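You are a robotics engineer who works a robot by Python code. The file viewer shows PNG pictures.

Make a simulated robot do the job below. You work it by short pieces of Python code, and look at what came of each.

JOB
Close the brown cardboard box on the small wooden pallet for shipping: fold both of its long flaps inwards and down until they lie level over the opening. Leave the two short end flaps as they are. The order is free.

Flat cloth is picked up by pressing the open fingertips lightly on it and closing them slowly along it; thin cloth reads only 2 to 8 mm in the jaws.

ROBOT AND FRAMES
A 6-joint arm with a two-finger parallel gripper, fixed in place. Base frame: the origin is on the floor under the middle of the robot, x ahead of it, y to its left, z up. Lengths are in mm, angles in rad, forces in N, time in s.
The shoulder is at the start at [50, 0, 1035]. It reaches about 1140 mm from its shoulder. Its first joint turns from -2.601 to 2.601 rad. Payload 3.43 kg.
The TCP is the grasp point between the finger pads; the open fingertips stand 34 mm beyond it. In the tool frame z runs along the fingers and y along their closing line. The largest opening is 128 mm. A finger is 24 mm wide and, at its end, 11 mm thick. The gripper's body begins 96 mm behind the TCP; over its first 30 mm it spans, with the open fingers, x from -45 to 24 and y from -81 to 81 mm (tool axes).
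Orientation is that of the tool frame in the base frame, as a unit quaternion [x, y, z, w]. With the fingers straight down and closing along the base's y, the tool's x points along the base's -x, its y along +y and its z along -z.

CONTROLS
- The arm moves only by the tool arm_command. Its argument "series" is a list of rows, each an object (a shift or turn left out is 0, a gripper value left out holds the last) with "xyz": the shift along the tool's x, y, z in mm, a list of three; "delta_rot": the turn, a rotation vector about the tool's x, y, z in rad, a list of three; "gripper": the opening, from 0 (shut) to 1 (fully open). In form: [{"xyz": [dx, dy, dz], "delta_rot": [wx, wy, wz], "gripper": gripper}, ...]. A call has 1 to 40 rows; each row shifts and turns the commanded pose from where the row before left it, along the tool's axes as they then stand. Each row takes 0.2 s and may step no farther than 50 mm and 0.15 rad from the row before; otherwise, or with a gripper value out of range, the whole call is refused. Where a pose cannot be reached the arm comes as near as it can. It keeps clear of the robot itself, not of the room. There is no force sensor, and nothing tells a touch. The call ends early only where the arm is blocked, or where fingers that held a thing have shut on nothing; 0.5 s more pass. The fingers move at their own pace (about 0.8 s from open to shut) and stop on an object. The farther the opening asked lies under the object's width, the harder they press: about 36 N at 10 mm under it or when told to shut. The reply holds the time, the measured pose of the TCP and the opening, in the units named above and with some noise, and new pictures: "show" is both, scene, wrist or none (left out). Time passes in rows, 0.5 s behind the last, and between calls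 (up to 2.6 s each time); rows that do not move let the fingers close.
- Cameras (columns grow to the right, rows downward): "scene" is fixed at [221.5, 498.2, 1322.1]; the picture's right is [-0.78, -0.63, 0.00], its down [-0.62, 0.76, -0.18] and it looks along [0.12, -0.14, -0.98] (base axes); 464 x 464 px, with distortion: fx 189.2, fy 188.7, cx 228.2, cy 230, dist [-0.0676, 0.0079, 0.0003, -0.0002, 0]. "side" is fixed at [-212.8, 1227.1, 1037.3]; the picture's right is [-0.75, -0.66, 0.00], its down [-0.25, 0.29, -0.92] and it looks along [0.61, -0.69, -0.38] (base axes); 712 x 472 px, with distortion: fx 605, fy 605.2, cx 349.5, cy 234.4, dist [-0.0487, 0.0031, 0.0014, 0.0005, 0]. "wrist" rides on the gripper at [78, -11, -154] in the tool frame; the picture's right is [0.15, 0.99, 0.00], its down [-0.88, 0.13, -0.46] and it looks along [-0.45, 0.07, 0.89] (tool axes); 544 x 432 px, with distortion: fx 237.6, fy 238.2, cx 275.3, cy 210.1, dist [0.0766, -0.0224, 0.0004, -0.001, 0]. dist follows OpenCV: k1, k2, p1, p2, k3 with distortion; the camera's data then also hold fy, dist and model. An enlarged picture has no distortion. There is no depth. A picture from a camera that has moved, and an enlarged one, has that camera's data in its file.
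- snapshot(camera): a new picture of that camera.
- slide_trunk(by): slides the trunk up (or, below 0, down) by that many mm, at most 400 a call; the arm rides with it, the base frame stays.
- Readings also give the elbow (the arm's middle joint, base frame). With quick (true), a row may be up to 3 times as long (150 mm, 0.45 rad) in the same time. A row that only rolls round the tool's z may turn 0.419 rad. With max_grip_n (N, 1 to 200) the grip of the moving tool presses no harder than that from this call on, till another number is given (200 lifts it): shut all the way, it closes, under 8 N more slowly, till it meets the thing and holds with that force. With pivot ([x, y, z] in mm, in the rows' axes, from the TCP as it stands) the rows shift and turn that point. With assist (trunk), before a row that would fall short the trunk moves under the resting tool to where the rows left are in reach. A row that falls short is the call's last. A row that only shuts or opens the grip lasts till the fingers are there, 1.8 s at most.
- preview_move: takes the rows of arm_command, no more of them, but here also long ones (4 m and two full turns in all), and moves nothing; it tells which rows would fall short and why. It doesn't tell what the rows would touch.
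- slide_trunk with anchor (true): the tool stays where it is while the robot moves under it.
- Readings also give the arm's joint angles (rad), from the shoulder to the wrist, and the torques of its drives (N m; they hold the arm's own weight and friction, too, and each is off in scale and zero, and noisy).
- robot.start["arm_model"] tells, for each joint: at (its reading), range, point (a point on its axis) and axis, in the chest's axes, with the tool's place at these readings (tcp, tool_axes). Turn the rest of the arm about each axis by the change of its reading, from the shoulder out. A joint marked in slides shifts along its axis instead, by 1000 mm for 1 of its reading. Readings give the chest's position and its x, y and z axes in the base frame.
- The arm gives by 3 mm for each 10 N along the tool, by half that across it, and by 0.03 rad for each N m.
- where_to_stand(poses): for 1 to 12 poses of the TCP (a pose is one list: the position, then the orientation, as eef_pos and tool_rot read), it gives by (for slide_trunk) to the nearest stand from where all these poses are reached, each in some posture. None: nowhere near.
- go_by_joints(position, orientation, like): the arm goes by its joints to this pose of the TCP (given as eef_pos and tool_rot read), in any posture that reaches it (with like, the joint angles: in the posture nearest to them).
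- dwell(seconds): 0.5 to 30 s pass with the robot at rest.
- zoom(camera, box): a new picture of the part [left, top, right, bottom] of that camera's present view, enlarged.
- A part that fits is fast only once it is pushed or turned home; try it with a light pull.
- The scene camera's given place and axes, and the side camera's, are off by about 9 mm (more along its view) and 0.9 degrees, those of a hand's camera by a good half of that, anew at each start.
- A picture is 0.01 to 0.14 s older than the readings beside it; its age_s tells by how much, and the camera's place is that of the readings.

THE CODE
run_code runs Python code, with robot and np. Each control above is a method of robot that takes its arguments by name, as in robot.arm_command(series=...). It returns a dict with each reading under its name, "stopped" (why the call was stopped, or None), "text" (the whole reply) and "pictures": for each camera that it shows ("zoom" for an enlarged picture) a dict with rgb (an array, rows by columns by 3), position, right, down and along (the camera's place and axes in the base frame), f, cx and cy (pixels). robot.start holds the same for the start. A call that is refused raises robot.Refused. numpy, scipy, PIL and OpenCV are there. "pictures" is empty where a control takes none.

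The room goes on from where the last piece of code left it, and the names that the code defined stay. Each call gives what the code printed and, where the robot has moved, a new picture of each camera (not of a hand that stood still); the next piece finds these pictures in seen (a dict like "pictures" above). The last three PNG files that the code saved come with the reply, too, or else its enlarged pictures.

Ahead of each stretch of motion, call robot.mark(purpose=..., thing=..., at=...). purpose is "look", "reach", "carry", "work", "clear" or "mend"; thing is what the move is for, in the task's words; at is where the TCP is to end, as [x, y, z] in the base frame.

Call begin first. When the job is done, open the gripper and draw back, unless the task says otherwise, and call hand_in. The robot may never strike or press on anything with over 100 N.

Request:
begin()

```text
The code runs in /workdir/runs/start0.
t: 0.0
eef_pos: [477.3, 353.1, 923.2]
tool_rot: [0.0, 1.0, 0.0, 0.0]
gripper_width: 128.0
joint angles: [-0.689, 1.808, 0.0, 0.051, 0.0, -1.808, 0.689]
joint torques: [-1.72, 15.14, -1.67, 6.51, 0.05, 0.06, -0.31]
elbow: [404.4, 291.6, 1147.6]
trunk travel left (down, up): [-510.0, 200.0]
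chest position: [-0.6, 0.6, 1035.1]
chest axes: [[1.0, -0.0002, 0.0001], [0.0002, 1.0, 0.0], [-0.0001, 0.0, 1.0]]
at 0 s; pictures: scene, wrist, side
```

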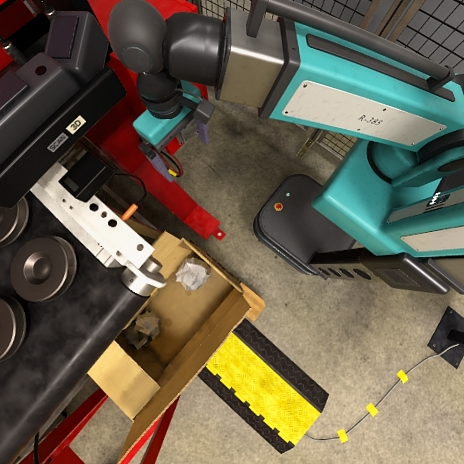

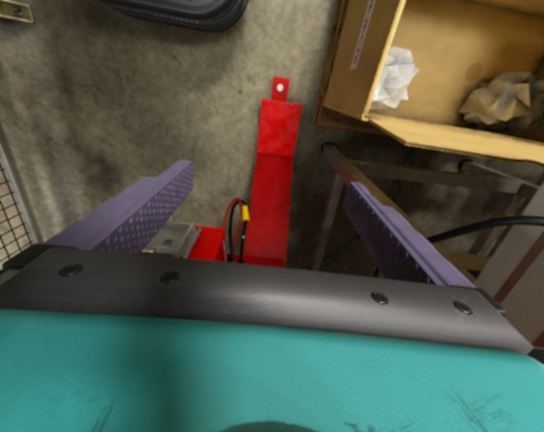

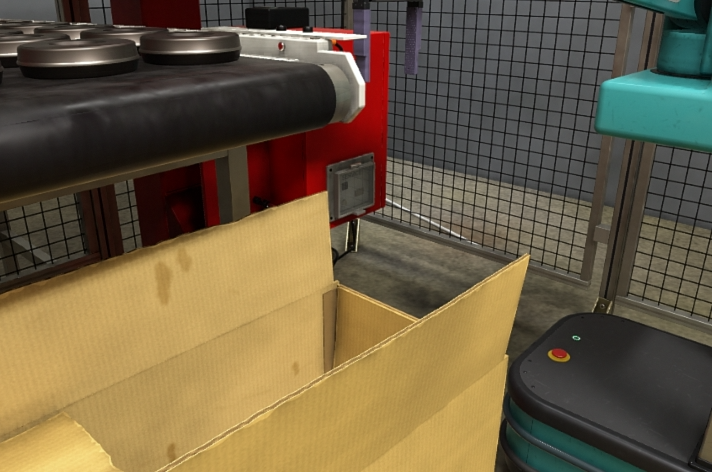

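```python
import json
print({k:(v if k!='pictures' else None) for k,v in robot.start.items()})
for c,p in robot.start['pictures'].items():
    print(c,{k:v for k,v in p.items() if k!='rgb'})
from PIL import Image
for c,p in robot.start['pictures'].items():
    im=Image.fromarray(p['rgb']); im.resize((im.width*2,im.height*2),Image.LANCZOS).save(f'{c}.png')
```

```text
{'stopped': None, 'text': 't: 0.0\neef_pos: [477.3, 353.1, 923.2]\ntool_rot: [0.0, 1.0, 0.0, 0.0]\ngripper_width: 128.0\njoint angles: [-0.689, 1.808, 0.0, 0.051, 0.0, -1.808, 0.689]\njoint torques: [-1.72, 15.14, -1.67, 6.51, 0.05, 0.06, -0.31]\nelbow: [404.4, 291.6, 1147.6]\ntrunk travel left (down, up): [-510.0, 200.0]\nchest position: [-0.6, 0.6, 1035.1]\nchest axes: [[1.0, -0.0002, 0.0001], [0.0002, 1.0, 0.0], [-0.0001, 0.0, 1.0]]', 't': 0.0, 'eef_pos': [477.3, 353.1, 923.2], 'tool_rot': [0.0, 1.0, 0.0, 0.0], 'gripper_width': 128.0, 'joint angles': [-0.689, 1.808, 0.0, 0.051, 0.0, -1.808, 0.689], 'joint torques': [-1.72, 15.14, -1.67, 6.51, 0.05, 0.06, -0.31], 'elbow': [404.4, 291.6, 1147.6], 'trunk travel left (down, up)': [-510.0, 200.0], 'chest position': [-0.6, 0.6, 1035.1], 'chest axes': [[1.0, -0.0002, 0.0001], [0.0002, 1.0, 0.0], [-0.0001, 0.0, 1.0]], 'pictures': None, 'arm_model': {'at': [-0.68993, 1.80886, 0.0, 0.05027, 0.0, -1.80886, 0.6901], 'range': [[-2.56563, 2.56563], [0.66323, 2.40855], [0.0, 0.0], [0.0, 0.38397], [-2.86234, 2.86234], [-2.00713, 2.00713], [-3.00197, 3.00197]], 'point': [[50.1, 0.0, -129.9], [50.1, 0.0, 0.1], [349.9, 247.4, 94.5], [402.7, 290.9, 111.1], [402.7, 290.9, 111.1], [477.6, 352.7, 134.6], [477.6, 352.7, 69.6]], 'axis': [[-0.0001, 0.0, -1.0], [0.6365, -0.7713, -0.0001], [0.0, 0.0, 0.0], [0.7496, 0.6185, 0.2358], [0.7496, 0.6185, 0.2358], [0.6365, -0.7713, 0.0],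 [-0.0001, 0.0, -1.0]], 'slides': [False, False, False, True, False, False, False], 'tcp': [477.6, 352.7, -111.4], 'tool_axes': [[-1.0, 0.0002, 0.0001], [0.0002, 1.0, 0.0], [-0.0001, 0.0, -1.0]]}}
scene {'position': array([ 221.5,  498.2, 1322.1]), 'right': array([-0.7774, -0.629 ,  0.    ]), 'down': array([-0.6182,  0.764 , -0.1849]), 'along': array([ 0.1163, -0.1437, -0.9828]), 'f': 189.2, 'cx': 228.2, 'cy': 230.0, 'fy': 188.7, 'dist': array([-0.0676,  0.0079,  0.0003, -0.0002,  0.    ]), 'model': 'radial', 'age_s': 0.077}
wrist {'position': array([ 400.7,  342.5, 1076.8]), 'right': array([-1.453e-01,  9.894e-01,  4.000e-04]), 'down': array([0.8811, 0.1292, 0.455 ]), 'along': array([ 0.4501,  0.0665, -0.8904]), 'f': 237.6, 'cx': 275.3, 'cy': 210.1, 'fy': 238.2, 'dist': array([ 0.0766, -0.0224,  0.0004, -0.001 ,  0.    ]), 'model': 'radial', 'age_s': 0.046}
side {'position': array([-212.8, 1227.1, 1037.3]), 'right': array([-0.7483, -0.6634,  0.    ]), 'down': array([-0.2535,  0.2859, -0.9241]), 'along': array([ 0.6131, -0.6915, -0.3821]), 'f': 605.0, 'cx': 349.5, 'cy': 234.4, 'fy': 605.2, 'dist': array([-0.0487,  0.0031,  0.0014,  0.0005,  0.    ]), 'model': 'radial', 'age_s': 0.089}
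at 0 s; pictures: scene.png, wrist.png, side.png
```

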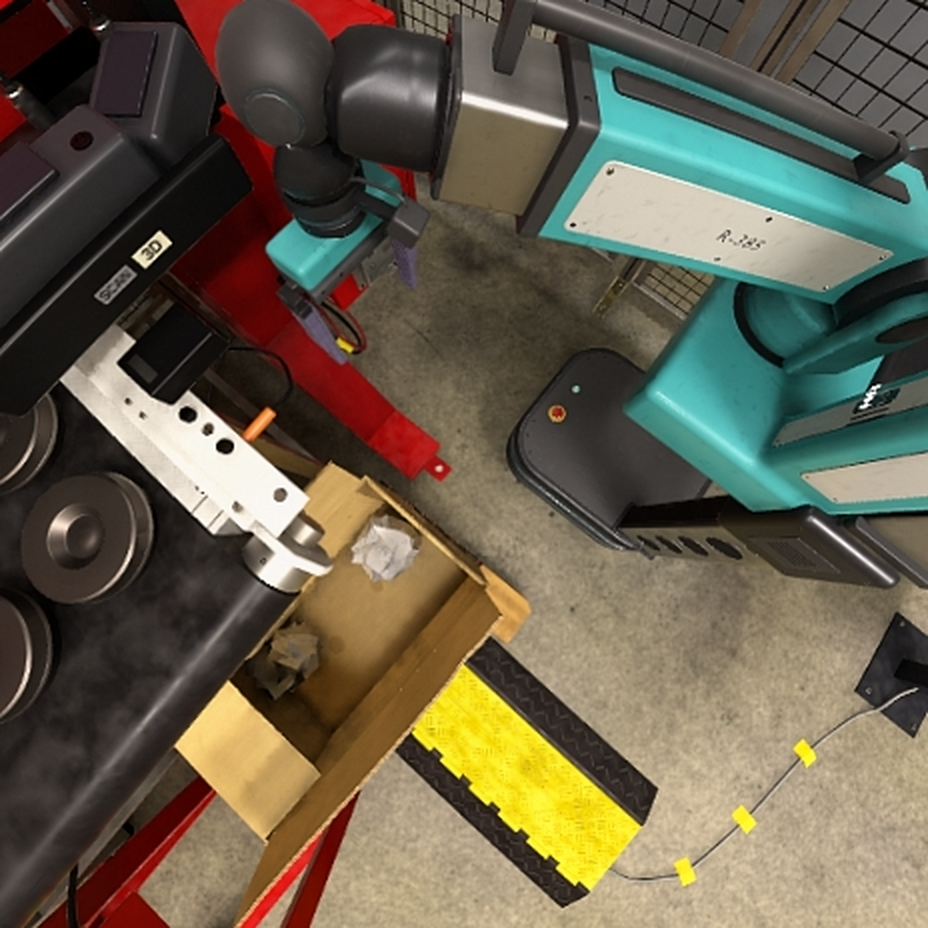

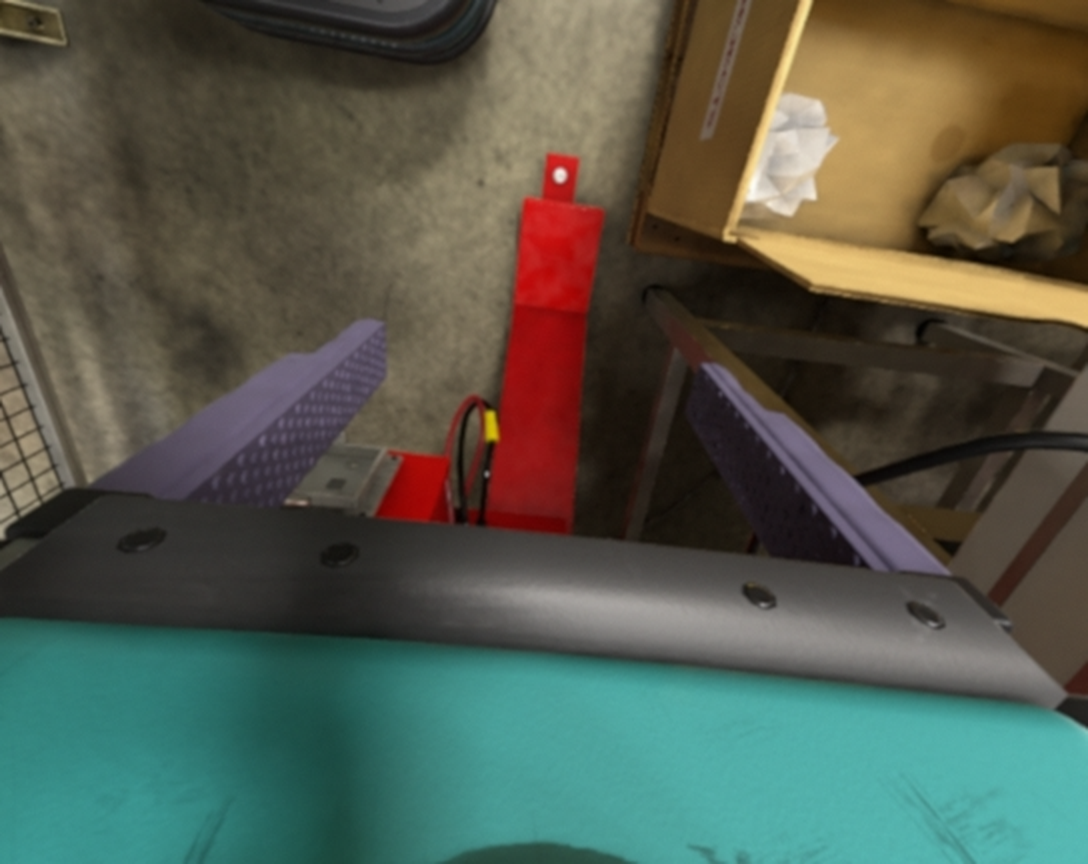

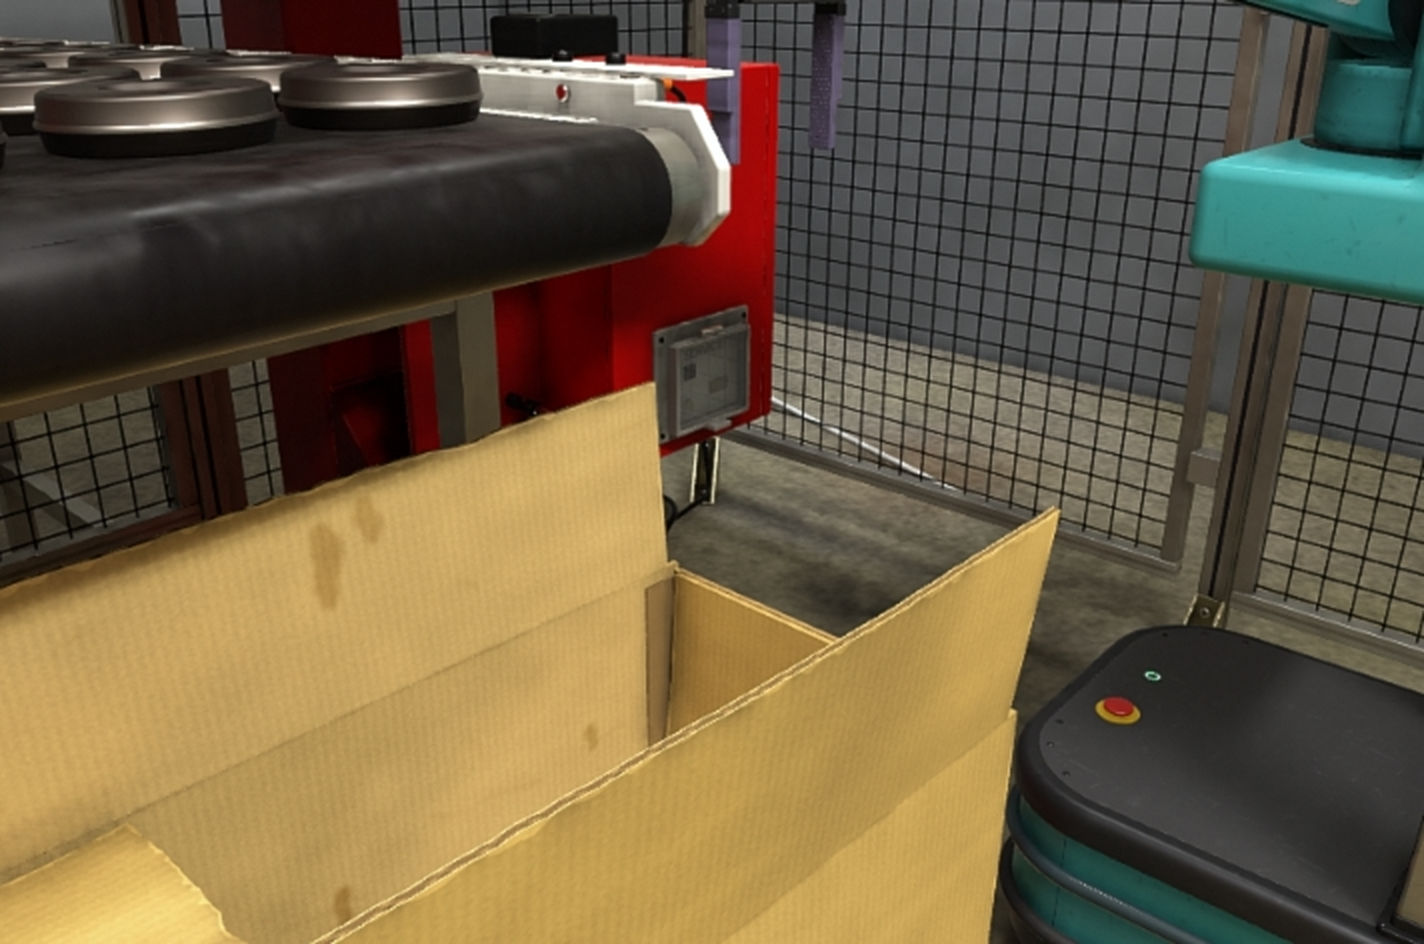

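```python
Z={}
def zoom(cam,box,name=None):
    r=robot.zoom(camera=cam,box=box); p=r['pictures']['zoom']
    if name:
        Z[name]=p; Image.fromarray(p['rgb']).save(name+'.png')
    print(name,p['rgb'].shape,{k:v for k,v in p.items() if k!='rgb'})
    return p
zoom('scene',[70,215,290,464],'s1')
zoom('scene',[130,215,270,335],'s2')
zoom('scene',[70,330,204,464],'s3')
```

```text
s1 (464, 464, 3) {'position': array([ 221.5,  498.2, 1322.1]), 'right': array([-0.7774, -0.629 ,  0.    ]), 'down': array([-0.6182,  0.764 , -0.1849]), 'along': array([ 0.1163, -0.1437, -0.9828]), 'f': 308.0, 'cx': 323.4, 'cy': 25.7, 'age_s': 0.077}
s2 (464, 464, 3) {'position': array([ 221.5,  498.2, 1322.1]), 'right': array([-0.7774, -0.629 ,  0.    ]), 'down': array([-0.6182,  0.764 , -0.1849]), 'along': array([ 0.1163, -0.1437, -0.9828]), 'f': 605.9, 'cx': 326.7, 'cy': 81.2, 'age_s': 0.077}
s3 (464, 464, 3) {'position': array([ 221.5,  498.2, 1322.1]), 'right': array([-0.7774, -0.629 ,  0.    ]), 'down': array([-0.6182,  0.764 , -0.1849]), 'along': array([ 0.1163, -0.1437, -0.9828]), 'f': 525.8, 'cx': 518.4, 'cy': -284.2, 'age_s': 0.077}
at 0 s; pictures: s1.png, s2.png, s3.png
```

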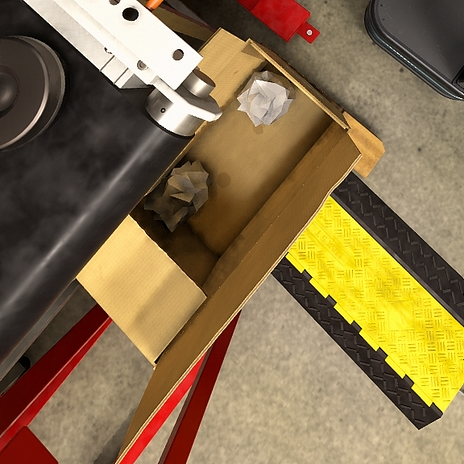

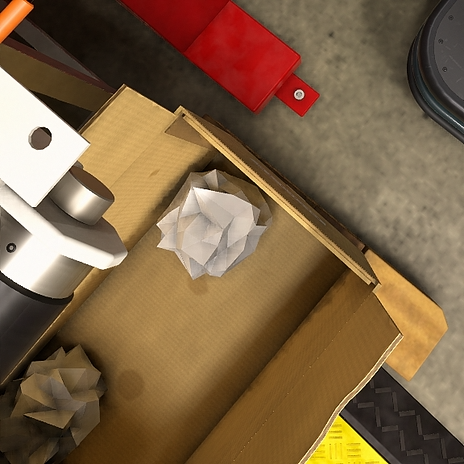

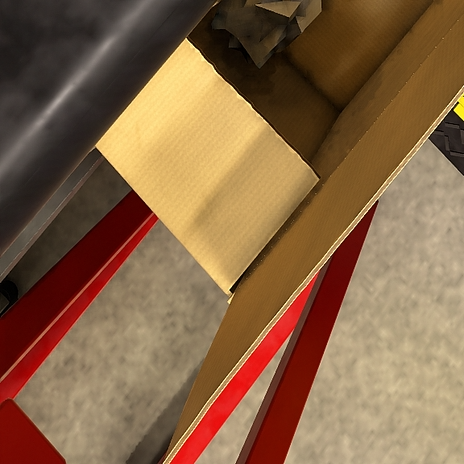

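```python
zoom('side',[270,170,470,370],'d1')
zoom('side',[420,230,600,410],'d2')
zoom('wrist',[310,0,544,186],'w1')
```

```text
d1 (475, 712, 3) {'position': array([-212.8, 1227.1, 1037.3]), 'right': array([-0.7483, -0.6634,  0.    ]), 'down': array([-0.2535,  0.2859, -0.9241]), 'along': array([ 0.6131, -0.6915, -0.3821]), 'f': 1432.0, 'cx': 307.2, 'cy': 152.7, 'age_s': 0.089}
d2 (475, 712, 3) {'position': array([-212.8, 1227.1, 1037.3]), 'right': array([-0.7483, -0.6634,  0.    ]), 'down': array([-0.2535,  0.2859, -0.9241]), 'along': array([ 0.6131, -0.6915, -0.3821]), 'f': 1578.8, 'cx': -66.6, 'cy': 11.8, 'age_s': 0.089}
w1 (435, 544, 3) {'position': array([ 400.7,  342.5, 1076.8]), 'right': array([-1.453e-01,  9.894e-01,  4.000e-04]), 'down': array([0.8811, 0.1292, 0.455 ]), 'along': array([ 0.4501,  0.0665, -0.8904]), 'f': 580.6, 'cx': -80.2, 'cy': 490.9, 'age_s': 0.046}
at 0 s; pictures: d1.png, d2.png, w1.png
```

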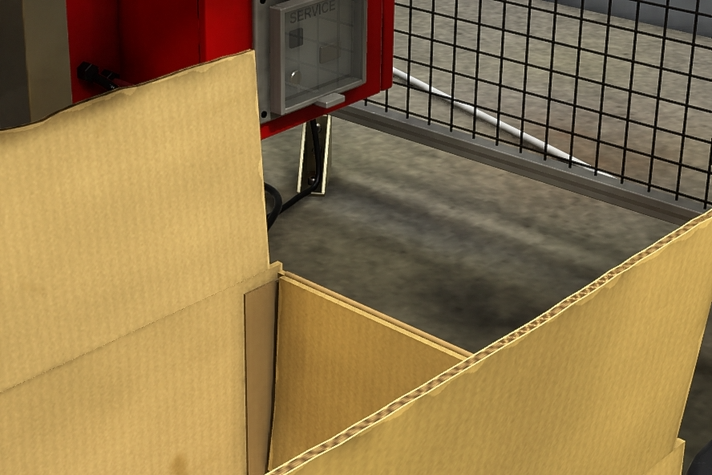

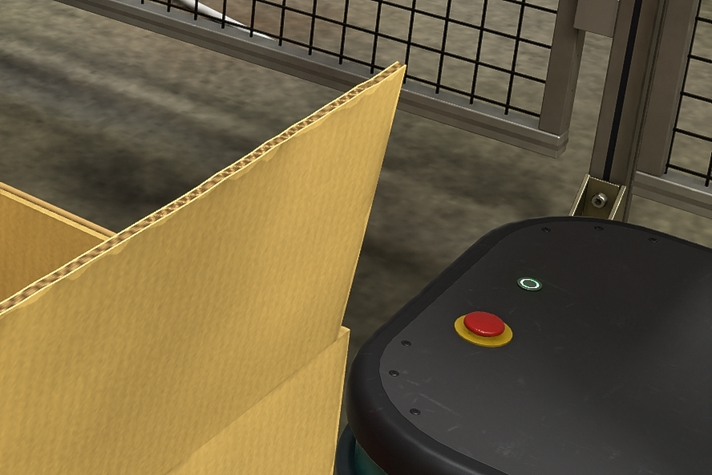

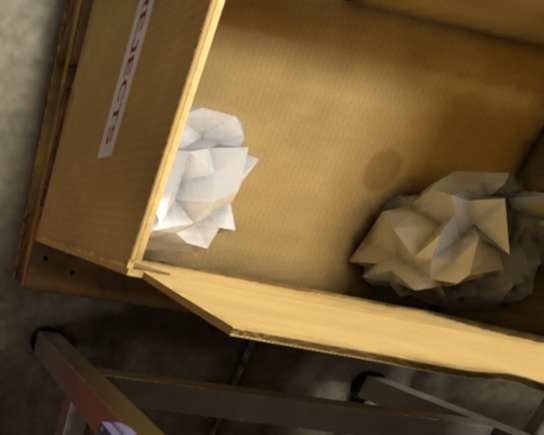

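```python
import cv2
def ray(p,uv):
    if 'dist' in p:
        K=np.array([[p['f'],0,p['cx']],[0,p['fy'],p['cy']],[0,0,1]])
        x,y=cv2.undistortPointsIter(np.array([[uv]],float),K,np.array(p['dist']),None,None,(3,100,1e-9))[0,0]
    else:
        x=(uv[0]-p['cx'])/p['f']; y=(uv[1]-p['cy'])/p['f']
    d=np.array(p['along'])+x*np.array(p['right'])+y*np.array(p['down'])
    return np.array(p['position'],float),d/np.linalg.norm(d)
def tri(*obs):
    A=np.zeros((3,3));b=np.zeros(3);R=[ray(p,uv) for p,uv in obs]
    for o,d in R:
        M=np.eye(3)-np.outer(d,d);A+=M;b+=M@o
    X=np.linalg.solve(A,b)
    return X.round(1),[round(float(np.linalg.norm(np.cross(X-o,d))),1) for o,d in R]
def onplane(p,uv,ax,val):
    o,d=ray(p,uv);return (o+d*(val-o[ax])/d[ax]).round(1)
def proj(p,X):
    X=np.atleast_2d(np.array(X,float))-p['position']
    c=np.stack([X@p['right'],X@p['down'],X@p['along']],1)
    if 'dist' in p:
        K=np.array([[p['f'],0,p['cx']],[0,p['fy'],p['cy']],[0,0,1]])
        return cv2.projectPoints(c,np.zeros(3),np.zeros(3),K,np.array(p['dist']))[0][:,0]
    return np.stack([p['cx']+p['f']*c[:,0]/c[:,2],p['cy']+p['f']*c[:,1]/c[:,2]],1)
P0=robot.start['pictures']
print('A',tri((Z['s2'],(124,85)),(Z['d1'],(253,50)),(Z['w1'],(231,334))))
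print('A',tri((Z['s2'],(124,85)),(Z['d1'],(253,50))),tri((Z['d1'],(253,50)),(Z['w1'],(231,334))))
print('B',tri((Z['s2'],(181,107)),(Z['d1'],(279,263)),(Z['w1'],(130,270))))
print('C',tri((Z['s2'],(402,335)),(Z['d2'],(402,64))))
print('D',tri((Z['s2'],(378,285)),(Z['d2'],(347,328))))
zoom('side',[220,0,440,150],'d3')
zoom('scene',[90,220,190,320],'s4')
zoom('side',[0,300,260,472],'d4')
```

```text
A (array([447.9, 540.5, 721.3]), [1.6, 1.0, 0.8])
A (array([447.6, 541.1, 722. ]), [1.3, 1.3]) (array([447.6, 539.6, 721.2]), [0.2, 0.2])
B (array([433.8, 528.3, 555.1]), [2.2, 0.7, 2.9])
C (array([ 83.3, 552.9, 719.9]), [2.5, 2.5])
D (array([102.4, 540.6, 553.8]), [3.7, 3.7])
d3 (475, 712, 3) {'position': array([-212.8, 1227.1, 1037.3]), 'right': array([-0.7483, -0.6634,  0.    ]), 'down': array([-0.2535,  0.2859, -0.9241]), 'along': array([ 0.6131, -0.6915, -0.3821]), 'f': 1881.8, 'cx': 417.6, 'cy': 737.4, 'age_s': 0.089}
s4 (464, 464, 3) {'position': array([ 221.5,  498.2, 1322.1]), 'right': array([-0.7774, -0.629 ,  0.    ]), 'down': array([-0.6182,  0.764 , -0.1849]), 'along': array([ 0.1163, -0.1437, -0.9828]), 'f': 818.4, 'cx': 629.5, 'cy': 49.0, 'age_s': 0.077}
d4 (475, 712, 3) {'position': array([-212.8, 1227.1, 1037.3]), 'right': array([-0.7483, -0.6634,  0.    ]), 'down': array([-0.2535,  0.2859, -0.9241]), 'along': array([ 0.6131, -0.6915, -0.3821]), 'f': 1604.4, 'cx': 949.6, 'cy': -171.8, 'age_s': 0.089}
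at 0 s; pictures: d3.png, s4.png, d4.png
```

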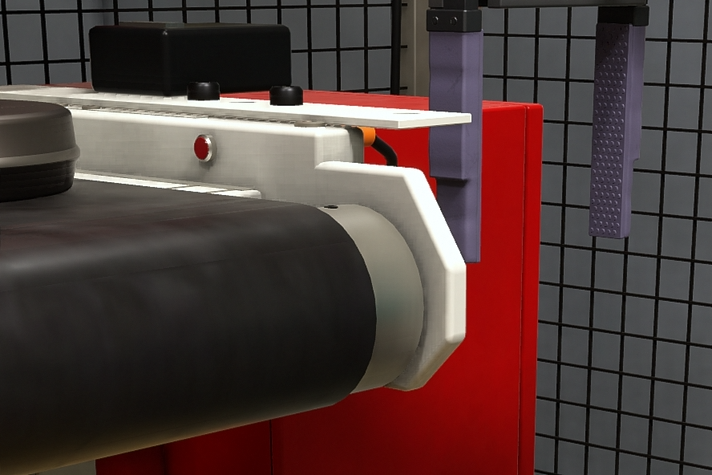

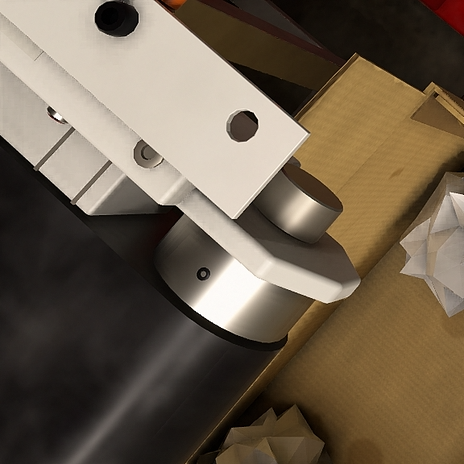

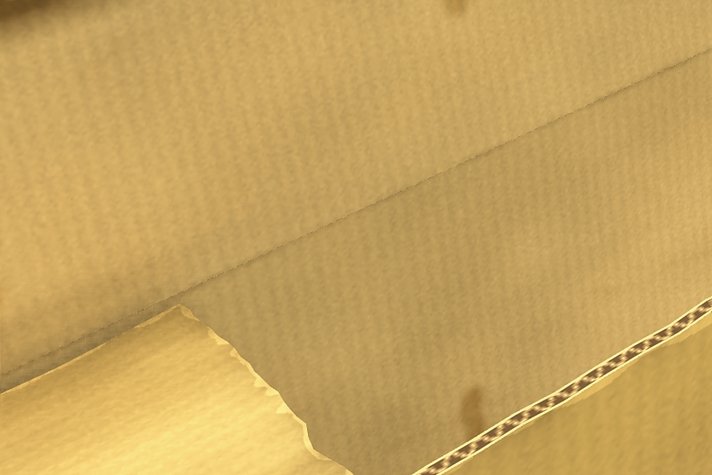

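```python
print('plate corner low y',tri((Z['s4'],(309,133)),(Z['d3'],(470,115))))
print('plate corner hi y',tri((Z['s4'],(234,218)),(Z['d3'],(398,121))))
print('cheek nose top',tri((Z['s4'],(345,285)),(Z['d3'],(447,265))),tri((Z['s4'],(358,277)),(Z['d3'],(464,263))))
print('cheek top',tri((Z['s4'],(270,260)),(Z['d3'],(405,171))))
print('grub',tri((Z['s4'],(203,273)),(Z['d3'],(331,207))))
print('short flap corner +x',onplane(Z['d4'],(181,305),2,552))
print('short flap corner -x',onplane(Z['s3'],(319,178),2,552))
print('short flap inner edge',onplane(Z['s3'],(188,39),2,552))
print('box corner -x hi y',onplane(Z['s3'],(229,301),2,555))
print('box edge hi y',onplane(Z['s3'],(97,149),2,555))
print('near flap top',onplane(Z['s3'],(167,462),2,720),onplane(Z['s3'],(462,93),2,720),onplane(Z['s3'],(300,285),2,720))
print('near flap top side',onplane(Z['d4'],(711,303),2,720),onplane(Z['d4'],(425,472),2,720))
print('far flap top side',onplane(P0['side'],(0,294),2,721),onplane(P0['side'],(150,245),2,721))
print('far hinge',onplane(Z['d4'],(0,376),2,555),onplane(Z['d4'],(711,48),2,555))
for uv in [(250,375),(187,462),(288,340)]: print('belt tangent', onplane(Z['s4'],uv,2,915))
for uv in [(215,5),(97,147),(0,258)]: print('belt tangent', onplane(Z['s3'],uv,2,915))
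zoom('side',[0,0,380,260],'d5')
zoom('scene',[0,0,240,240],'s5')
zoom('scene',[100,0,464,300],'s6')
```

```text
plate corner low y (array([346.1, 561.4, 973.9]), [0.4, 0.4])
plate corner hi y (array([346.6, 607.4, 973.7]), [0.9, 0.9])
cheek nose top (array([306.5, 616.5, 917.9]), [4.5, 4.5]) (array([303.7, 609.4, 918.4]), [4.1, 4.1])
cheek top (array([330.5, 618. , 954.4]), [3.1, 3.1])
grub (array([351.9, 643.7, 941.3]), [0.8, 0.8])
short flap corner +x [ 449.5 1013.7  552. ]
short flap corner -x [ 132.5 1013.5  552. ]
short flap inner edge [ 379.4 1004.7  552. ]
box corner -x hi y [ 128.7 1177.7  555. ]
box edge hi y [ 376.9 1167.1  555. ]
near flap top [ 104.7 1156.3  720. ] [ 89.9 752.9 720. ] [104.4 979.  720. ]
near flap top side [101.5 981.1 720. ] [ 105.8 1075.4  720. ]
far flap top side [ 472.7 1045.1  721. ] [467.8 856.6 721. ]
far hinge [ 457.4 1088.   555. ] [441.1 702.2 555. ]
belt tangent [310.3 672.5 915. ]
belt tangent [306.5 718.4 915. ]
belt tangent [307.3 649.8 915. ]
belt tangent [305.9 738.2 915. ]
belt tangent [304.9 852.4 915. ]
belt tangent [306.6 936.8 915. ]
d5 (475, 712, 3) {'position': array([-212.8, 1227.1, 1037.3]), 'right': array([-0.7483, -0.6634,  0.    ]), 'down': array([-0.2535,  0.2859, -0.9241]), 'along': array([ 0.6131, -0.6915, -0.3821]), 'f': 1076.7, 'cx': 647.9, 'cy': 428.8, 'age_s': 0.089}
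s5 (464, 464, 3) {'position': array([ 221.5,  498.2, 1322.1]), 'right': array([-0.7774, -0.629 ,  0.    ]), 'down': array([-0.6182,  0.764 , -0.1849]), 'along': array([ 0.1163, -0.1437, -0.9828]), 'f': 312.8, 'cx': 441.3, 'cy': 445.7, 'age_s': 0.077}
s6 (464, 464, 3) {'position': array([ 221.5,  498.2, 1322.1]), 'right': array([-0.7774, -0.629 ,  0.    ]), 'down': array([-0.6182,  0.764 , -0.1849]), 'along': array([ 0.1163, -0.1437, -0.9828]), 'f': 208.1, 'cx': 160.0, 'cy': 305.5, 'age_s': 0.077}
at 0 s; pictures: d5.png, s5.png, s6.png
```

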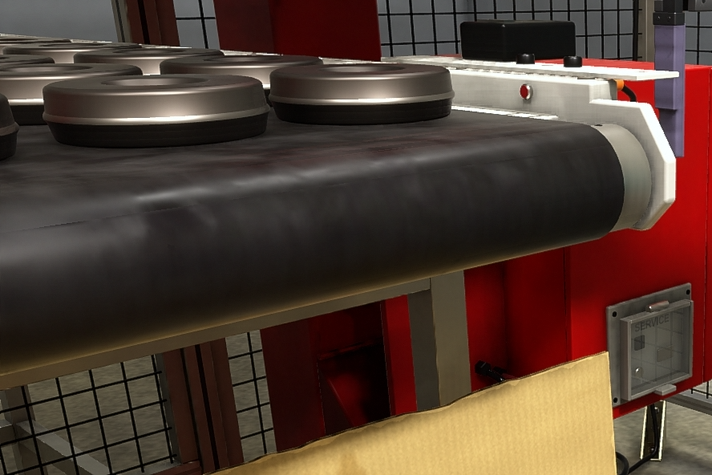

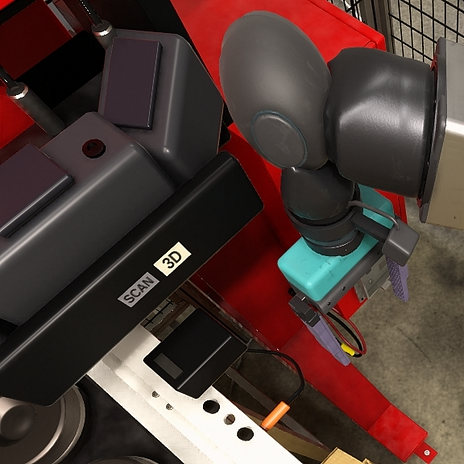

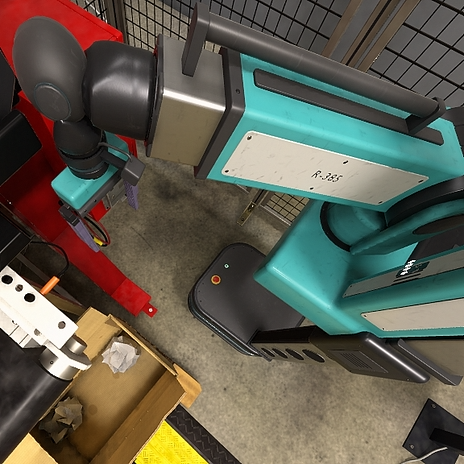

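```python
print('leg foot',onplane(Z['w1'],(48,342),2,0),onplane(Z['w1'],(368,388),2,0))
for uv in [(410,300),(433,300),(466,300)]:
    print('leg side',[onplane(Z['d5'],uv,0,x) for x in (500,550,600)])
zoom('wrist',[330,130,544,320],'w2')
zoom('scene',[90,150,180,240],'s7')
zoom('scene',[120,60,240,190],'s8')
```

```text
leg foot [606.1 611.8   0. ] [ 602.3 1238.1    0. ]
leg side [array([500. , 716.7, 798. ]), array([550. , 680.9, 781.2]), array([600. , 645.1, 764.4])]
leg side [array([500. , 693.7, 793.1]), array([550. , 656.2, 776. ]), array([600. , 618.8, 758.9])]
leg side [array([500. , 658.9, 785.9]), array([550. , 619.1, 768.2]), array([600. , 579.2, 750.6])]
w2 (435, 544, 3) {'position': array([ 400.7,  342.5, 1076.8]), 'right': array([-1.453e-01,  9.894e-01,  4.000e-04]), 'down': array([0.8811, 0.1292, 0.455 ]), 'along': array([ 0.4501,  0.0665, -0.8904]), 'f': 553.8, 'cx': -78.6, 'cy': 184.1, 'age_s': 0.046}
s7 (464, 464, 3) {'position': array([ 221.5,  498.2, 1322.1]), 'right': array([-0.7774, -0.629 ,  0.    ]), 'down': array([-0.6182,  0.764 , -0.1849]), 'along': array([ 0.1163, -0.1437, -0.9828]), 'f': 907.4, 'cx': 696.1, 'cy': 409.3, 'age_s': 0.077}
s8 (464, 464, 3) {'position': array([ 221.5,  498.2, 1322.1]), 'right': array([-0.7774, -0.629 ,  0.    ]), 'down': array([-0.6182,  0.764 , -0.1849]), 'along': array([ 0.1163, -0.1437, -0.9828]), 'f': 608.0, 'cx': 399.9, 'cy': 593.1, 'age_s': 0.077}
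at 0 s; pictures: w2.png, s7.png, s8.png
```

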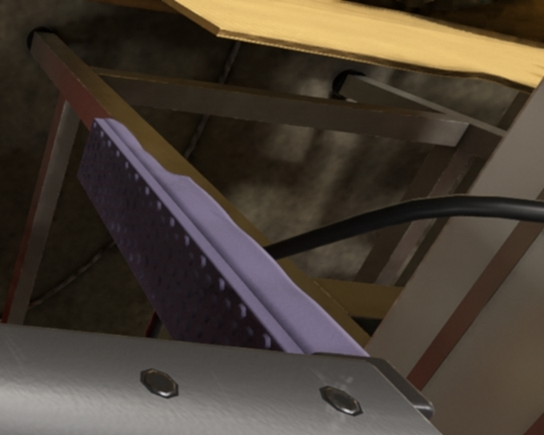

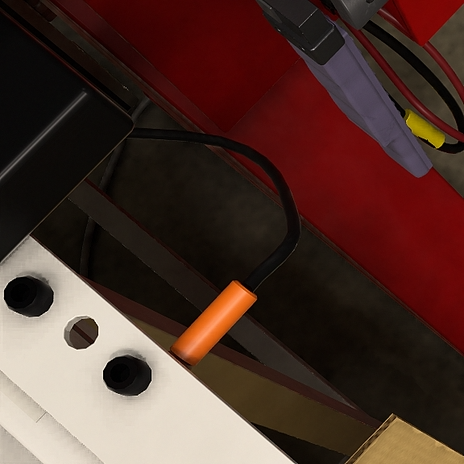

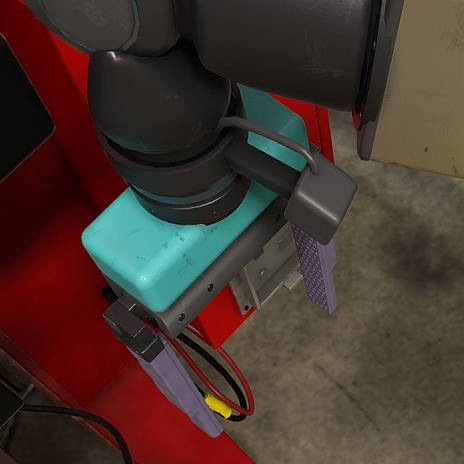

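```python
print('plug',tri((Z['s7'],(245,290)),(Z['d3'],(372,135))))
print('cable',tri((Z['s7'],(293,225)),(Z['d3'],(392,156))))
for z in (940,900,860,800):
    print(z,[onplane(Z['s7'],uv,2,z) for uv in [(293,225),(250,155),(135,132),(95,215)]])
for z in (940,900,860,800):
    print(z,[onplane(Z['w2'],uv,2,z) for uv in [(540,212),(440,208),(270,257)]])
print('fingertips',proj(Z['s8'],[[477.3,353.1+69,889.2],[477.3,353.1-69,889.2]]),proj(Z['d3'],[[477.3,353.1+69,889.2],[477.3,353.1-69,889.2]]))
for z in (1060,1080,1100):
    print('body',z,[onplane(Z['s8'],uv,2,z) for uv in [(82,238),(145,295),(305,120)]])
print('cam',[onplane(Z['s8'],uv,2,1095) for uv in [(357,180),(328,243),(287,213),(318,158)]])
print('arm',[onplane(Z['s6'],uv,2,1150) for uv in [(197,178),(232,110),(150,157),(160,36),(330,207),(410,205),(85,100),(85,50),(15,50)]])
print('scanner', [[onplane(Z['s5'],uv,2,z) for uv in [(262,210),(230,153),(50,403)]] for z in (1050,1100,1200)])
```

```text
plug (array([442. , 523.5, 958.6]), [1.1, 1.1])
cable (array([456.5, 490.8, 944.8]), [0.7, 0.7])
940 [array([458.9, 490.3, 940. ]), array([497.2, 478.3, 940. ]), array([545.7, 503.1, 940. ]), array([530.9, 542.5, 940. ])]
900 [array([483.7, 489.5, 900. ]), array([526.1, 476.2, 900. ]), array([579.6, 503.6, 900. ]), array([563.2, 547.2, 900. ])]
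860 [array([508.6, 488.7, 860. ]), array([554.9, 474.1, 860. ]), array([613.6, 504.1, 860. ]), array([595.6, 551.8, 860. ])]
800 [array([545.8, 487.5, 800. ]), array([598.2, 471. , 800. ]), array([664.5, 504.8, 800. ]), array([644.2, 558.7, 800. ])]
940 [array([453.1, 528.4, 940. ]), array([456. , 499.4, 940. ]), array([478.9, 458.9, 940. ])]
900 [array([468.4, 582.7, 900. ]), array([472.2, 545.3, 900. ]), array([501.8, 492.9, 900. ])]
860 [array([483.8, 637.1, 860. ]), array([488.4, 591.2, 860. ]), array([524.6, 526.9, 860. ])]
800 [array([506.8, 718.6, 800. ]), array([512.7, 660.1, 800. ]), array([558.9, 578. , 800. ])]
fingertips [[202.95637833 415.40735654]
 [319.59145048 290.75166698]] [[449.62196626 250.34643008]
 [599.14082011 225.81250639]]
body 1060 [array([ 486.3,  420. , 1060. ]), array([ 440.5,  423.4, 1060. ]), array([ 446. ,  298.2, 1060. ])]
body 1080 [array([ 466.1,  426. , 1080. ]), array([ 423.8,  429.1, 1080. ]), array([ 428.9,  313.5, 1080. ])]
body 1100 [array([ 445.9,  431.9, 1100. ]), array([ 407. ,  434.8, 1100. ]), array([ 411.8,  328.8, 1100. ])]
cam [array([ 378.1,  334.4, 1095. ]), array([ 367.7,  366.2, 1095. ]), array([ 391. ,  366.1, 1095. ]), array([ 398.6,  336.5, 1095. ])]
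arm [array([ 292.1,  355. , 1150. ]), array([ 312.6,  268.7, 1150. ]), array([ 341.8,  365. , 1150. ]), array([ 433.8,  235.9, 1150. ]), array([ 178. ,  302.3, 1150. ]), array([ 121.5,  253.9, 1150. ]), array([ 438.1,  353.8, 1150. ]), array([ 484.6,  303.5, 1150. ]), array([ 544.2,  351.7, 1150. ])]
scanner [[array([ 553. ,  382.4, 1050. ]), array([ 631.4,  352.5, 1050. ]), array([ 554.9,  651.3, 1050. ])], [array([ 492.1,  403.7, 1100. ]), array([ 556.1,  379.2, 1100. ]), array([ 493.6,  623.2, 1100. ])], [array([ 370.3,  446.3, 1200. ]), array([ 405.4,  432.8, 1200. ]), array([ 371.1,  566.9, 1200. ])]]
at 0 s; pictures: none, as the robot has not moved
```

```python
from scipy.spatial.transform import Rotation as Rot, Slerp
yaw=-0.041
U=np.array([np.cos(yaw),np.sin(yaw),0]);V=np.array([-np.sin(yaw),np.cos(yaw),0]);W=np.array([0,0,1.])
R0=Rot.from_quat([0,1,0,0])
def toolR(a,lean=0,yw=yaw):
    # a: deg below horizontal, pointing along the box; lean: deg, fingers toward +x
    return Rot.from_euler('z',yw)*Rot.from_euler('y',-lean,degrees=True)*Rot.from_euler('x',90-a,degrees=True)*R0
def rows_of(p0,r0,poses,g=None):
    rows=[];p=np.array(p0,float);r=r0
    for q,s in poses:
        row={'xyz':r.inv().apply(q-p).tolist(),'delta_rot':(r.inv()*s).as_rotvec().tolist()}
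        if g is not None: row['gripper']=g
        rows.append(row);p=q;r=s
    return rows
def boxpts(x,y,z,n=6):
    return np.array(np.meshgrid(np.linspace(*x,n),np.linspace(*y,n),np.linspace(*z,n))).reshape(3,-1).T
HAND={'fing':boxpts((-12,12),(-14,14),(-96,34)),'body':boxpts((-45,35),(-88,88),(-180,-96),9),'cam':boxpts((55,105),(-32,10),(-190,-140)),'wrist':boxpts((-48,48),(-48,48),(-320,-180))}
def poly(*P):
    P=np.array(P,float);return np.vstack([np.linspace(P[i],P[i+1],12) for i in range(len(P)-1)])
th=np.linspace(0,2*np.pi,24)
OBS={'cable':poly((442,560,958),(442,523,958),(456,491,945),(493,480,915),(526,476,895),(600,504,860)),
 'plate':boxpts((346,700),(561,607),(968,976),14),'cheek':boxpts((303,700),(595,625),(840,960),18),
 'knob':boxpts((330,375),(570,605),(870,920)),
 'roller':np.array([[352+48*np.cos(t),y,893+48*np.sin(t)] for t in th for y in np.arange(620,1200,15)]),
 'leg':boxpts((580,625),(590,640),(400,850),14)}
from scipy.spatial import cKDTree
TR={k:cKDTree(v) for k,v in OBS.items()}
def clear(poses):
    out={}
    for i,(p,r) in enumerate(poses):
        for h,pts in HAND.items():
            X=r.apply(pts)+p
            for k,t in TR.items():
                d=t.query(X)[0].min()
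                if k not in out or d<out[k][0]: out[k]=(round(float(d)),h,i)
    return out
ss=lambda t:(lambda t:t*t*(3-2*t))(np.clip(t,0,1))
cur=robot.start
p0=np.array(cur['eef_pos']);r0=Rot.from_quat(cur['tool_rot'])
A1=30
r1=toolR(A1);tip=np.array([483,615,686.]);p1=tip-r1.apply([0,0,34])
w0=p0-r0.apply([0,0,246]);w1=p1-r1.apply([0,0,246])
N=16;poses=[]
for i in range(1,N+1):
    t=i/N;k=ss((t-0.18)/0.82)
    r=toolR(90+(A1-90)*k,0,yaw*k)
    w=w0+(w1-w0)*np.array([k,k*k,ss(t/0.85)])
    poses.append((w+r.apply([0,0,246]),r))
rows=rows_of(p0,r0,poses,0)
print(w0,w1,p1)
for (p,r),row in zip(poses,rows): print(p.round(),round(np.linalg.norm(row['xyz']),1),round(np.linalg.norm(row['delta_rot']),3))
print(clear(poses))
HF=np.array([433.8,528.3,557.])
corner=np.array([12,-11,34.])
print(r1.apply(corner)-r1.apply([0,0,34]))
arc=[]
for ph in np.radians(np.arange(-5,91,9.5)):
    c=HF+V*82+122*(-np.sin(ph)*U+np.cos(ph)*W)+3*(np.cos(ph)*U+np.sin(ph)*W)
    arc.append((c-r1.apply(corner),r1))
print(clear(arc))
print(robot.preview_move(series=rows_of(p0,r0,poses+arc,0))['text'])
```

```text
[ 477.3  353.1 1169.2] [473.06081354 372.71666881 826.        ] [481.79309879 585.57988121 703.        ]
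[477. 353. 918.] 5.3 0.0
[477. 353. 903.] 14.8 0.0
[477. 353. 880.] 22.6 0.0
[477. 358. 852.] 29.3 0.021
[477. 371. 819.] 35.2 0.052
[477. 390. 784.] 39.2 0.076
[477. 414. 751.] 40.7 0.096
[477. 441. 722.] 39.8 0.109
[477. 469. 698.] 36.9 0.117
[478. 496. 681.] 32.4 0.12
[479. 522. 672.] 27.1 0.116
[480. 544. 670.] 22.1 0.108
[481. 562. 677.] 18.9 0.094
[481. 575. 689.] 18.3 0.074
[482. 583. 699.] 12.9 0.048
[482. 586. 703.] 4.6 0.017
{'cable': (7, 'body', 7), 'plate': (107, 'body', 6), 'cheek': (49, 'body', 15), 'knob': (85, 'body', 15), 'roller': (98, 'body', 15), 'leg': (72, 'body', 14)}
[-12.21535224  -5.00351573  -9.52627944]
{'cable': (33, 'body', 0), 'plate': (126, 'body', 1), 'cheek': (48, 'body', 1), 'knob': (49, 'body', 2), 'roller': (74, 'body', 3), 'leg': (89, 'body', 0)}
would fall short: row 24, 25, 26, 27 (row 24: the arm would meet the robot's body; short by 20.0 mm and 0.0 rad; no clear posture reaches the last pose from here; it does with the tool turned by [-0.524, 0.017, 0.0] rad about the base axes; with assist the robot looks for a place from which the rows are in reach)
at 0 s; pictures: scene, wrist, side
```

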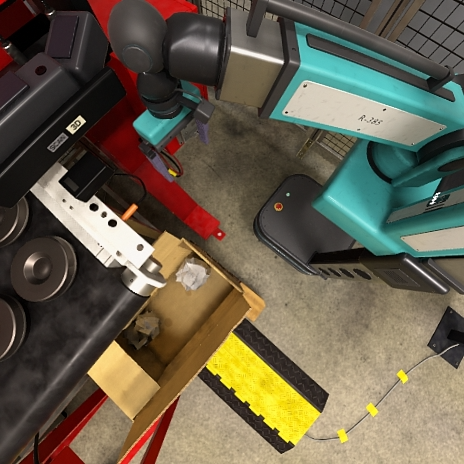

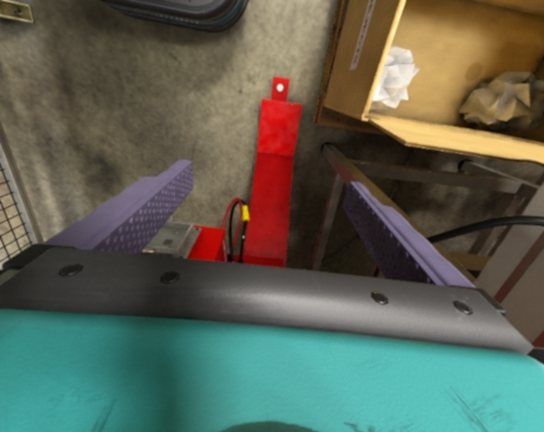

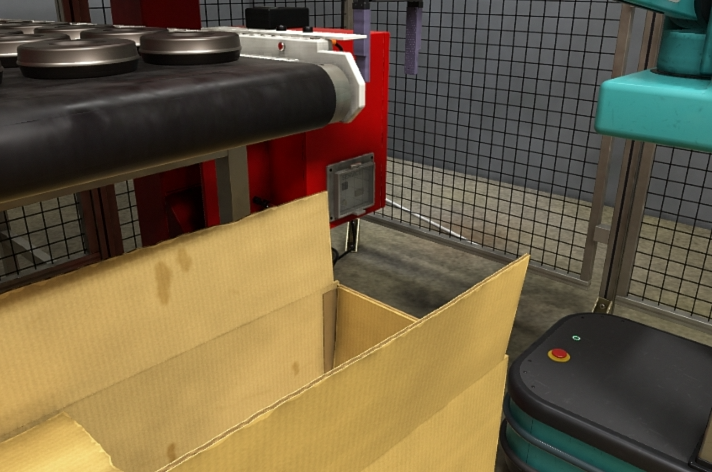

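```python
def wristinfo(poses,sz):
    o=[]
    for p,r in poses:
        w=p-r.apply([0,0,246])-np.array([50,0,sz]);d=np.linalg.norm(w)
        o.append((round(d),round(np.degrees(np.arcsin(w[2]/d))),round(np.degrees(np.arccos(w@r.apply([0,0,1])/d)))))
    return o
A1=28
def far_pose(phd,rad=120,v=80):
    ph=np.radians(phd);k=np.clip(phd/90,0,1.3)
    r=toolR(A1+(44-A1)*k*k,0,yaw+0.06+0.33*min(k,1))
    c=HF+V*v+rad*(-np.sin(ph)*U+np.cos(ph)*W)+3*(np.cos(ph)*U+np.sin(ph)*W)
    return c-r.apply(corner),r
arc=[far_pose(a) for a in np.arange(-5,106,10)]
print(clear(arc));print(wristinfo(arc,835))
def approach(p0,r0,N=12):
    p1,r1=far_pose(-15)
    w0=p0-r0.apply([0,0,246]);w1=p1-r1.apply([0,0,246]);poses=[]
    for i in range(1,N+1):
        t=i/N;k=ss(t)
        r=toolR(90+(A1-90)*k,0,(yaw+0.06)*k)
        w=w0+(w1-w0)*np.array([k,k**3,ss(t/0.6)])
        poses.append((w+r.apply([0,0,246]),r))
    return poses
pa=p0-[0,0,200];poses=approach(pa,r0)
for (p,r),row in zip(poses,rows_of(pa,r0,poses)): print(p.round(),round(np.linalg.norm(row['xyz']),1),round(np.linalg.norm(row['delta_rot']),3))
print(clear(poses));print(wristinfo(poses,835))
print(clear([(p0-[0,0,d],r0) for d in range(0,201,20)]))
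print(robot.where_to_stand(poses=[list(p)+list(r.as_quat()) for p,r in arc])['text'])
```

```text
{'cable': (36, 'body', 0), 'plate': (135, 'body', 2), 'cheek': (49, 'body', 4), 'knob': (58, 'body', 2), 'roller': (81, 'body', 5), 'leg': (87, 'body', 0)}
[(555, -2, 54), (544, -2, 54), (537, -2, 55), (532, -2, 56), (529, -3, 57), (528, -4, 57), (530, -4, 58), (535, -5, 59), (543, -6, 60), (553, -7, 62), (564, -8, 62), (575, -9, 62)]
[478. 358. 715.] 9.7 0.021
[478. 373. 695.] 25.1 0.059
[479. 395. 668.] 34.3 0.089
[480. 421. 642.] 37.5 0.111
[480. 451. 622.] 35.7 0.127
[481. 481. 614.] 31.3 0.134
[482. 510. 622.] 29.5 0.134
[482. 535. 642.] 32.3 0.127
[483. 555. 663.] 29.0 0.111
[483. 570. 681.] 23.3 0.089
[483. 579. 693.] 15.5 0.059
[483. 582. 698.] 5.6 0.021
{'cable': (33, 'body', 1), 'plate': (138, 'body', 0), 'cheek': (59, 'body', 11), 'knob': (95, 'body', 11), 'roller': (110, 'body', 11), 'leg': (72, 'body', 11)}
[(569, 13, 102), (565, 11, 98), (561, 8, 92), (558, 4, 84), (558, 1, 77), (559, -1, 70), (562, -2, 65), (564, -2, 62), (566, -2, 59), (568, -2, 57), (570, -2, 56), (570, -2, 55)]
{'cable': (35, 'body', 6), 'plate': (120, 'body', 7), 'cheek': (154, 'body', 10), 'knob': (145, 'body', 5), 'roller': (184, 'body', 10), 'leg': (160, 'body', 10)}
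by: 0.0
at 0 s; pictures: scene, wrist, side
```

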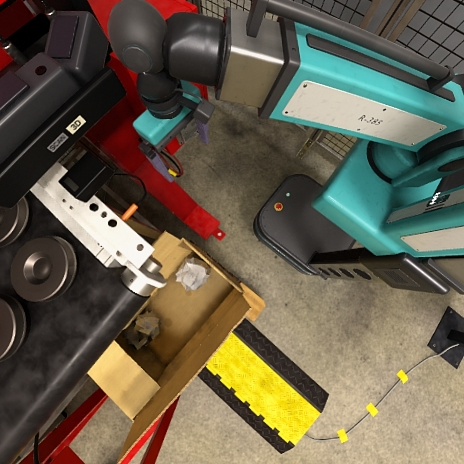

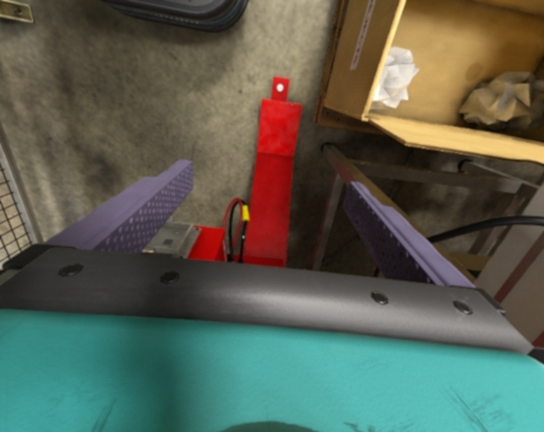

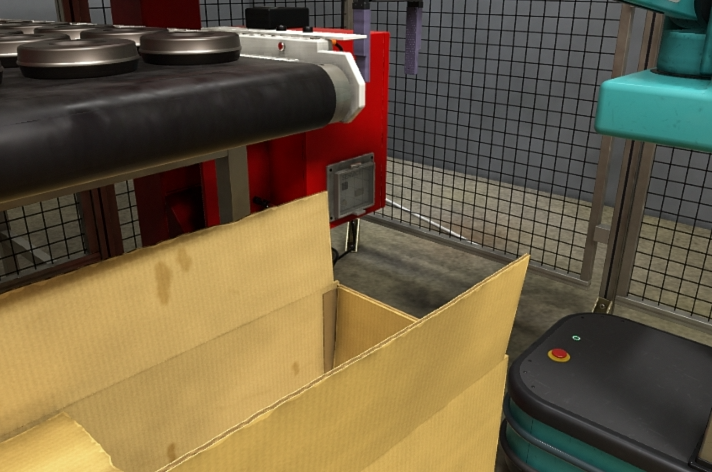

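```python
robot.mark(purpose='reach',thing='long flap on the conveyor side',at=far_pose(-15)[0].round().tolist())
cur=robot.slide_trunk(by=-200)
print(cur['text'])
```

```text
t: 2.8
eef_pos: [477.1, 352.3, 724.5]
tool_rot: [0.0, 1.0, 0.0, 0.0]
gripper_width: 128.0
joint angles: [-0.691, 1.808, 0.0, 0.051, 0.0, -1.808, 0.691]
joint torques: [-2.25, 14.71, -1.64, 6.01, 0.08, 0.13, -0.35]
elbow: [403.1, 291.7, 948.6]
trunk travel left (down, up): [-310.0, 400.0]
chest position: [0.3, 0.0, 835.8]
chest axes: [[1.0, -0.0002, 0.0001], [0.0002, 1.0, -0.0002], [-0.0001, 0.0002, 1.0]]
at 3 s; pictures: scene, wrist, side
```

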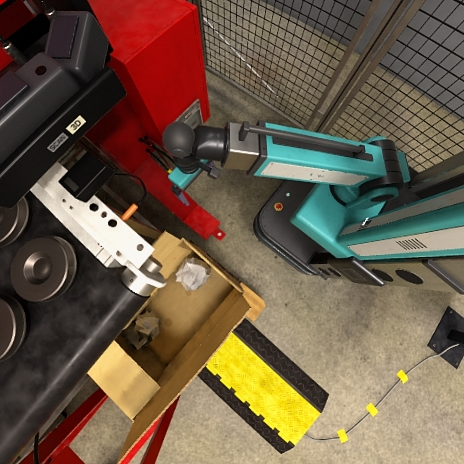

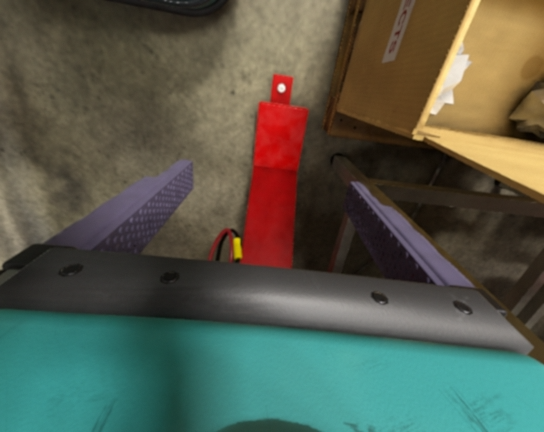

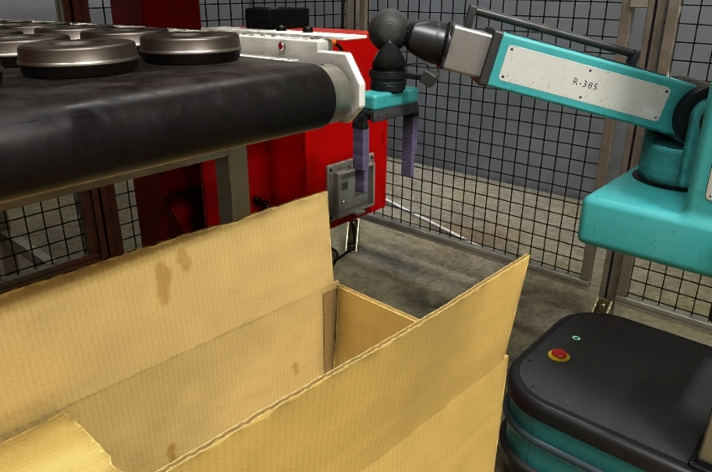

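```python
P1=dict(seen)
zoom('wrist',[390,90,544,212],'w3')
zoom('side',[300,60,480,210],'d6')
print(proj(Z['w3'],[[447.9,540.5,721.3],[433.8,528.3,555.1]]))
p0=np.array(cur['eef_pos']);r0=Rot.from_quat(cur['tool_rot'])
print(proj(Z['d6'],[p0+[sx*12,sy,-34] for sy in (75,64,-64,-75) for sx in (1,-1)]))
print(proj(P1['wrist'],[p0+[sx*12,sy,-34] for sy in (75,64,-64,-75) for sx in (1,-1)]))
poses=approach(p0,r0)
print(robot.preview_move(series=rows_of(p0,r0,poses+arc,0))['text'])
```

```text
w3 (435, 544, 3) {'position': array([400.3, 343.1, 877.3]), 'right': array([-1.469e-01,  9.891e-01,  4.000e-04]), 'down': array([0.8809, 0.1308, 0.455 ]), 'along': array([ 0.45  ,  0.0672, -0.8905]), 'f': 874.6, 'cx': -402.2, 'cy': 428.5, 'age_s': 0.028}
d6 (475, 712, 3) {'position': array([-212.8, 1227.1, 1037.3]), 'right': array([-0.7483, -0.6634,  0.    ]), 'down': array([-0.2535,  0.2859, -0.9241]), 'along': array([ 0.6131, -0.6915, -0.3821]), 'f': 1898.7, 'cx': 227.9, 'cy': 551.1, 'age_s': 0.105}
[[545.90440851 412.23133674]
 [ 93.26448972 170.19531264]]
[[237.01237742 404.57408392]
 [268.09972587 413.1063188 ]
 [249.28302404 400.25133732]
 [280.31994801 408.66767487]
 [380.74526653 353.9393556 ]
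 [411.10337701 361.16435894]
 [391.15245197 350.27307566]
 [421.44600754 357.40769612]]
[[354.51303009 214.91477758]
 [363.13497695 189.91244052]
 [342.32377747 213.28710587]
 [350.26969111 188.15977998]
 [195.60840764 193.57617017]
 [195.36844202 166.06997973]
 [182.11117822 191.75237707]
 [181.06955582 163.94319166]]
every row is in reach
at 3 s; pictures: scene, wrist, side, w3.png, d6.png
```

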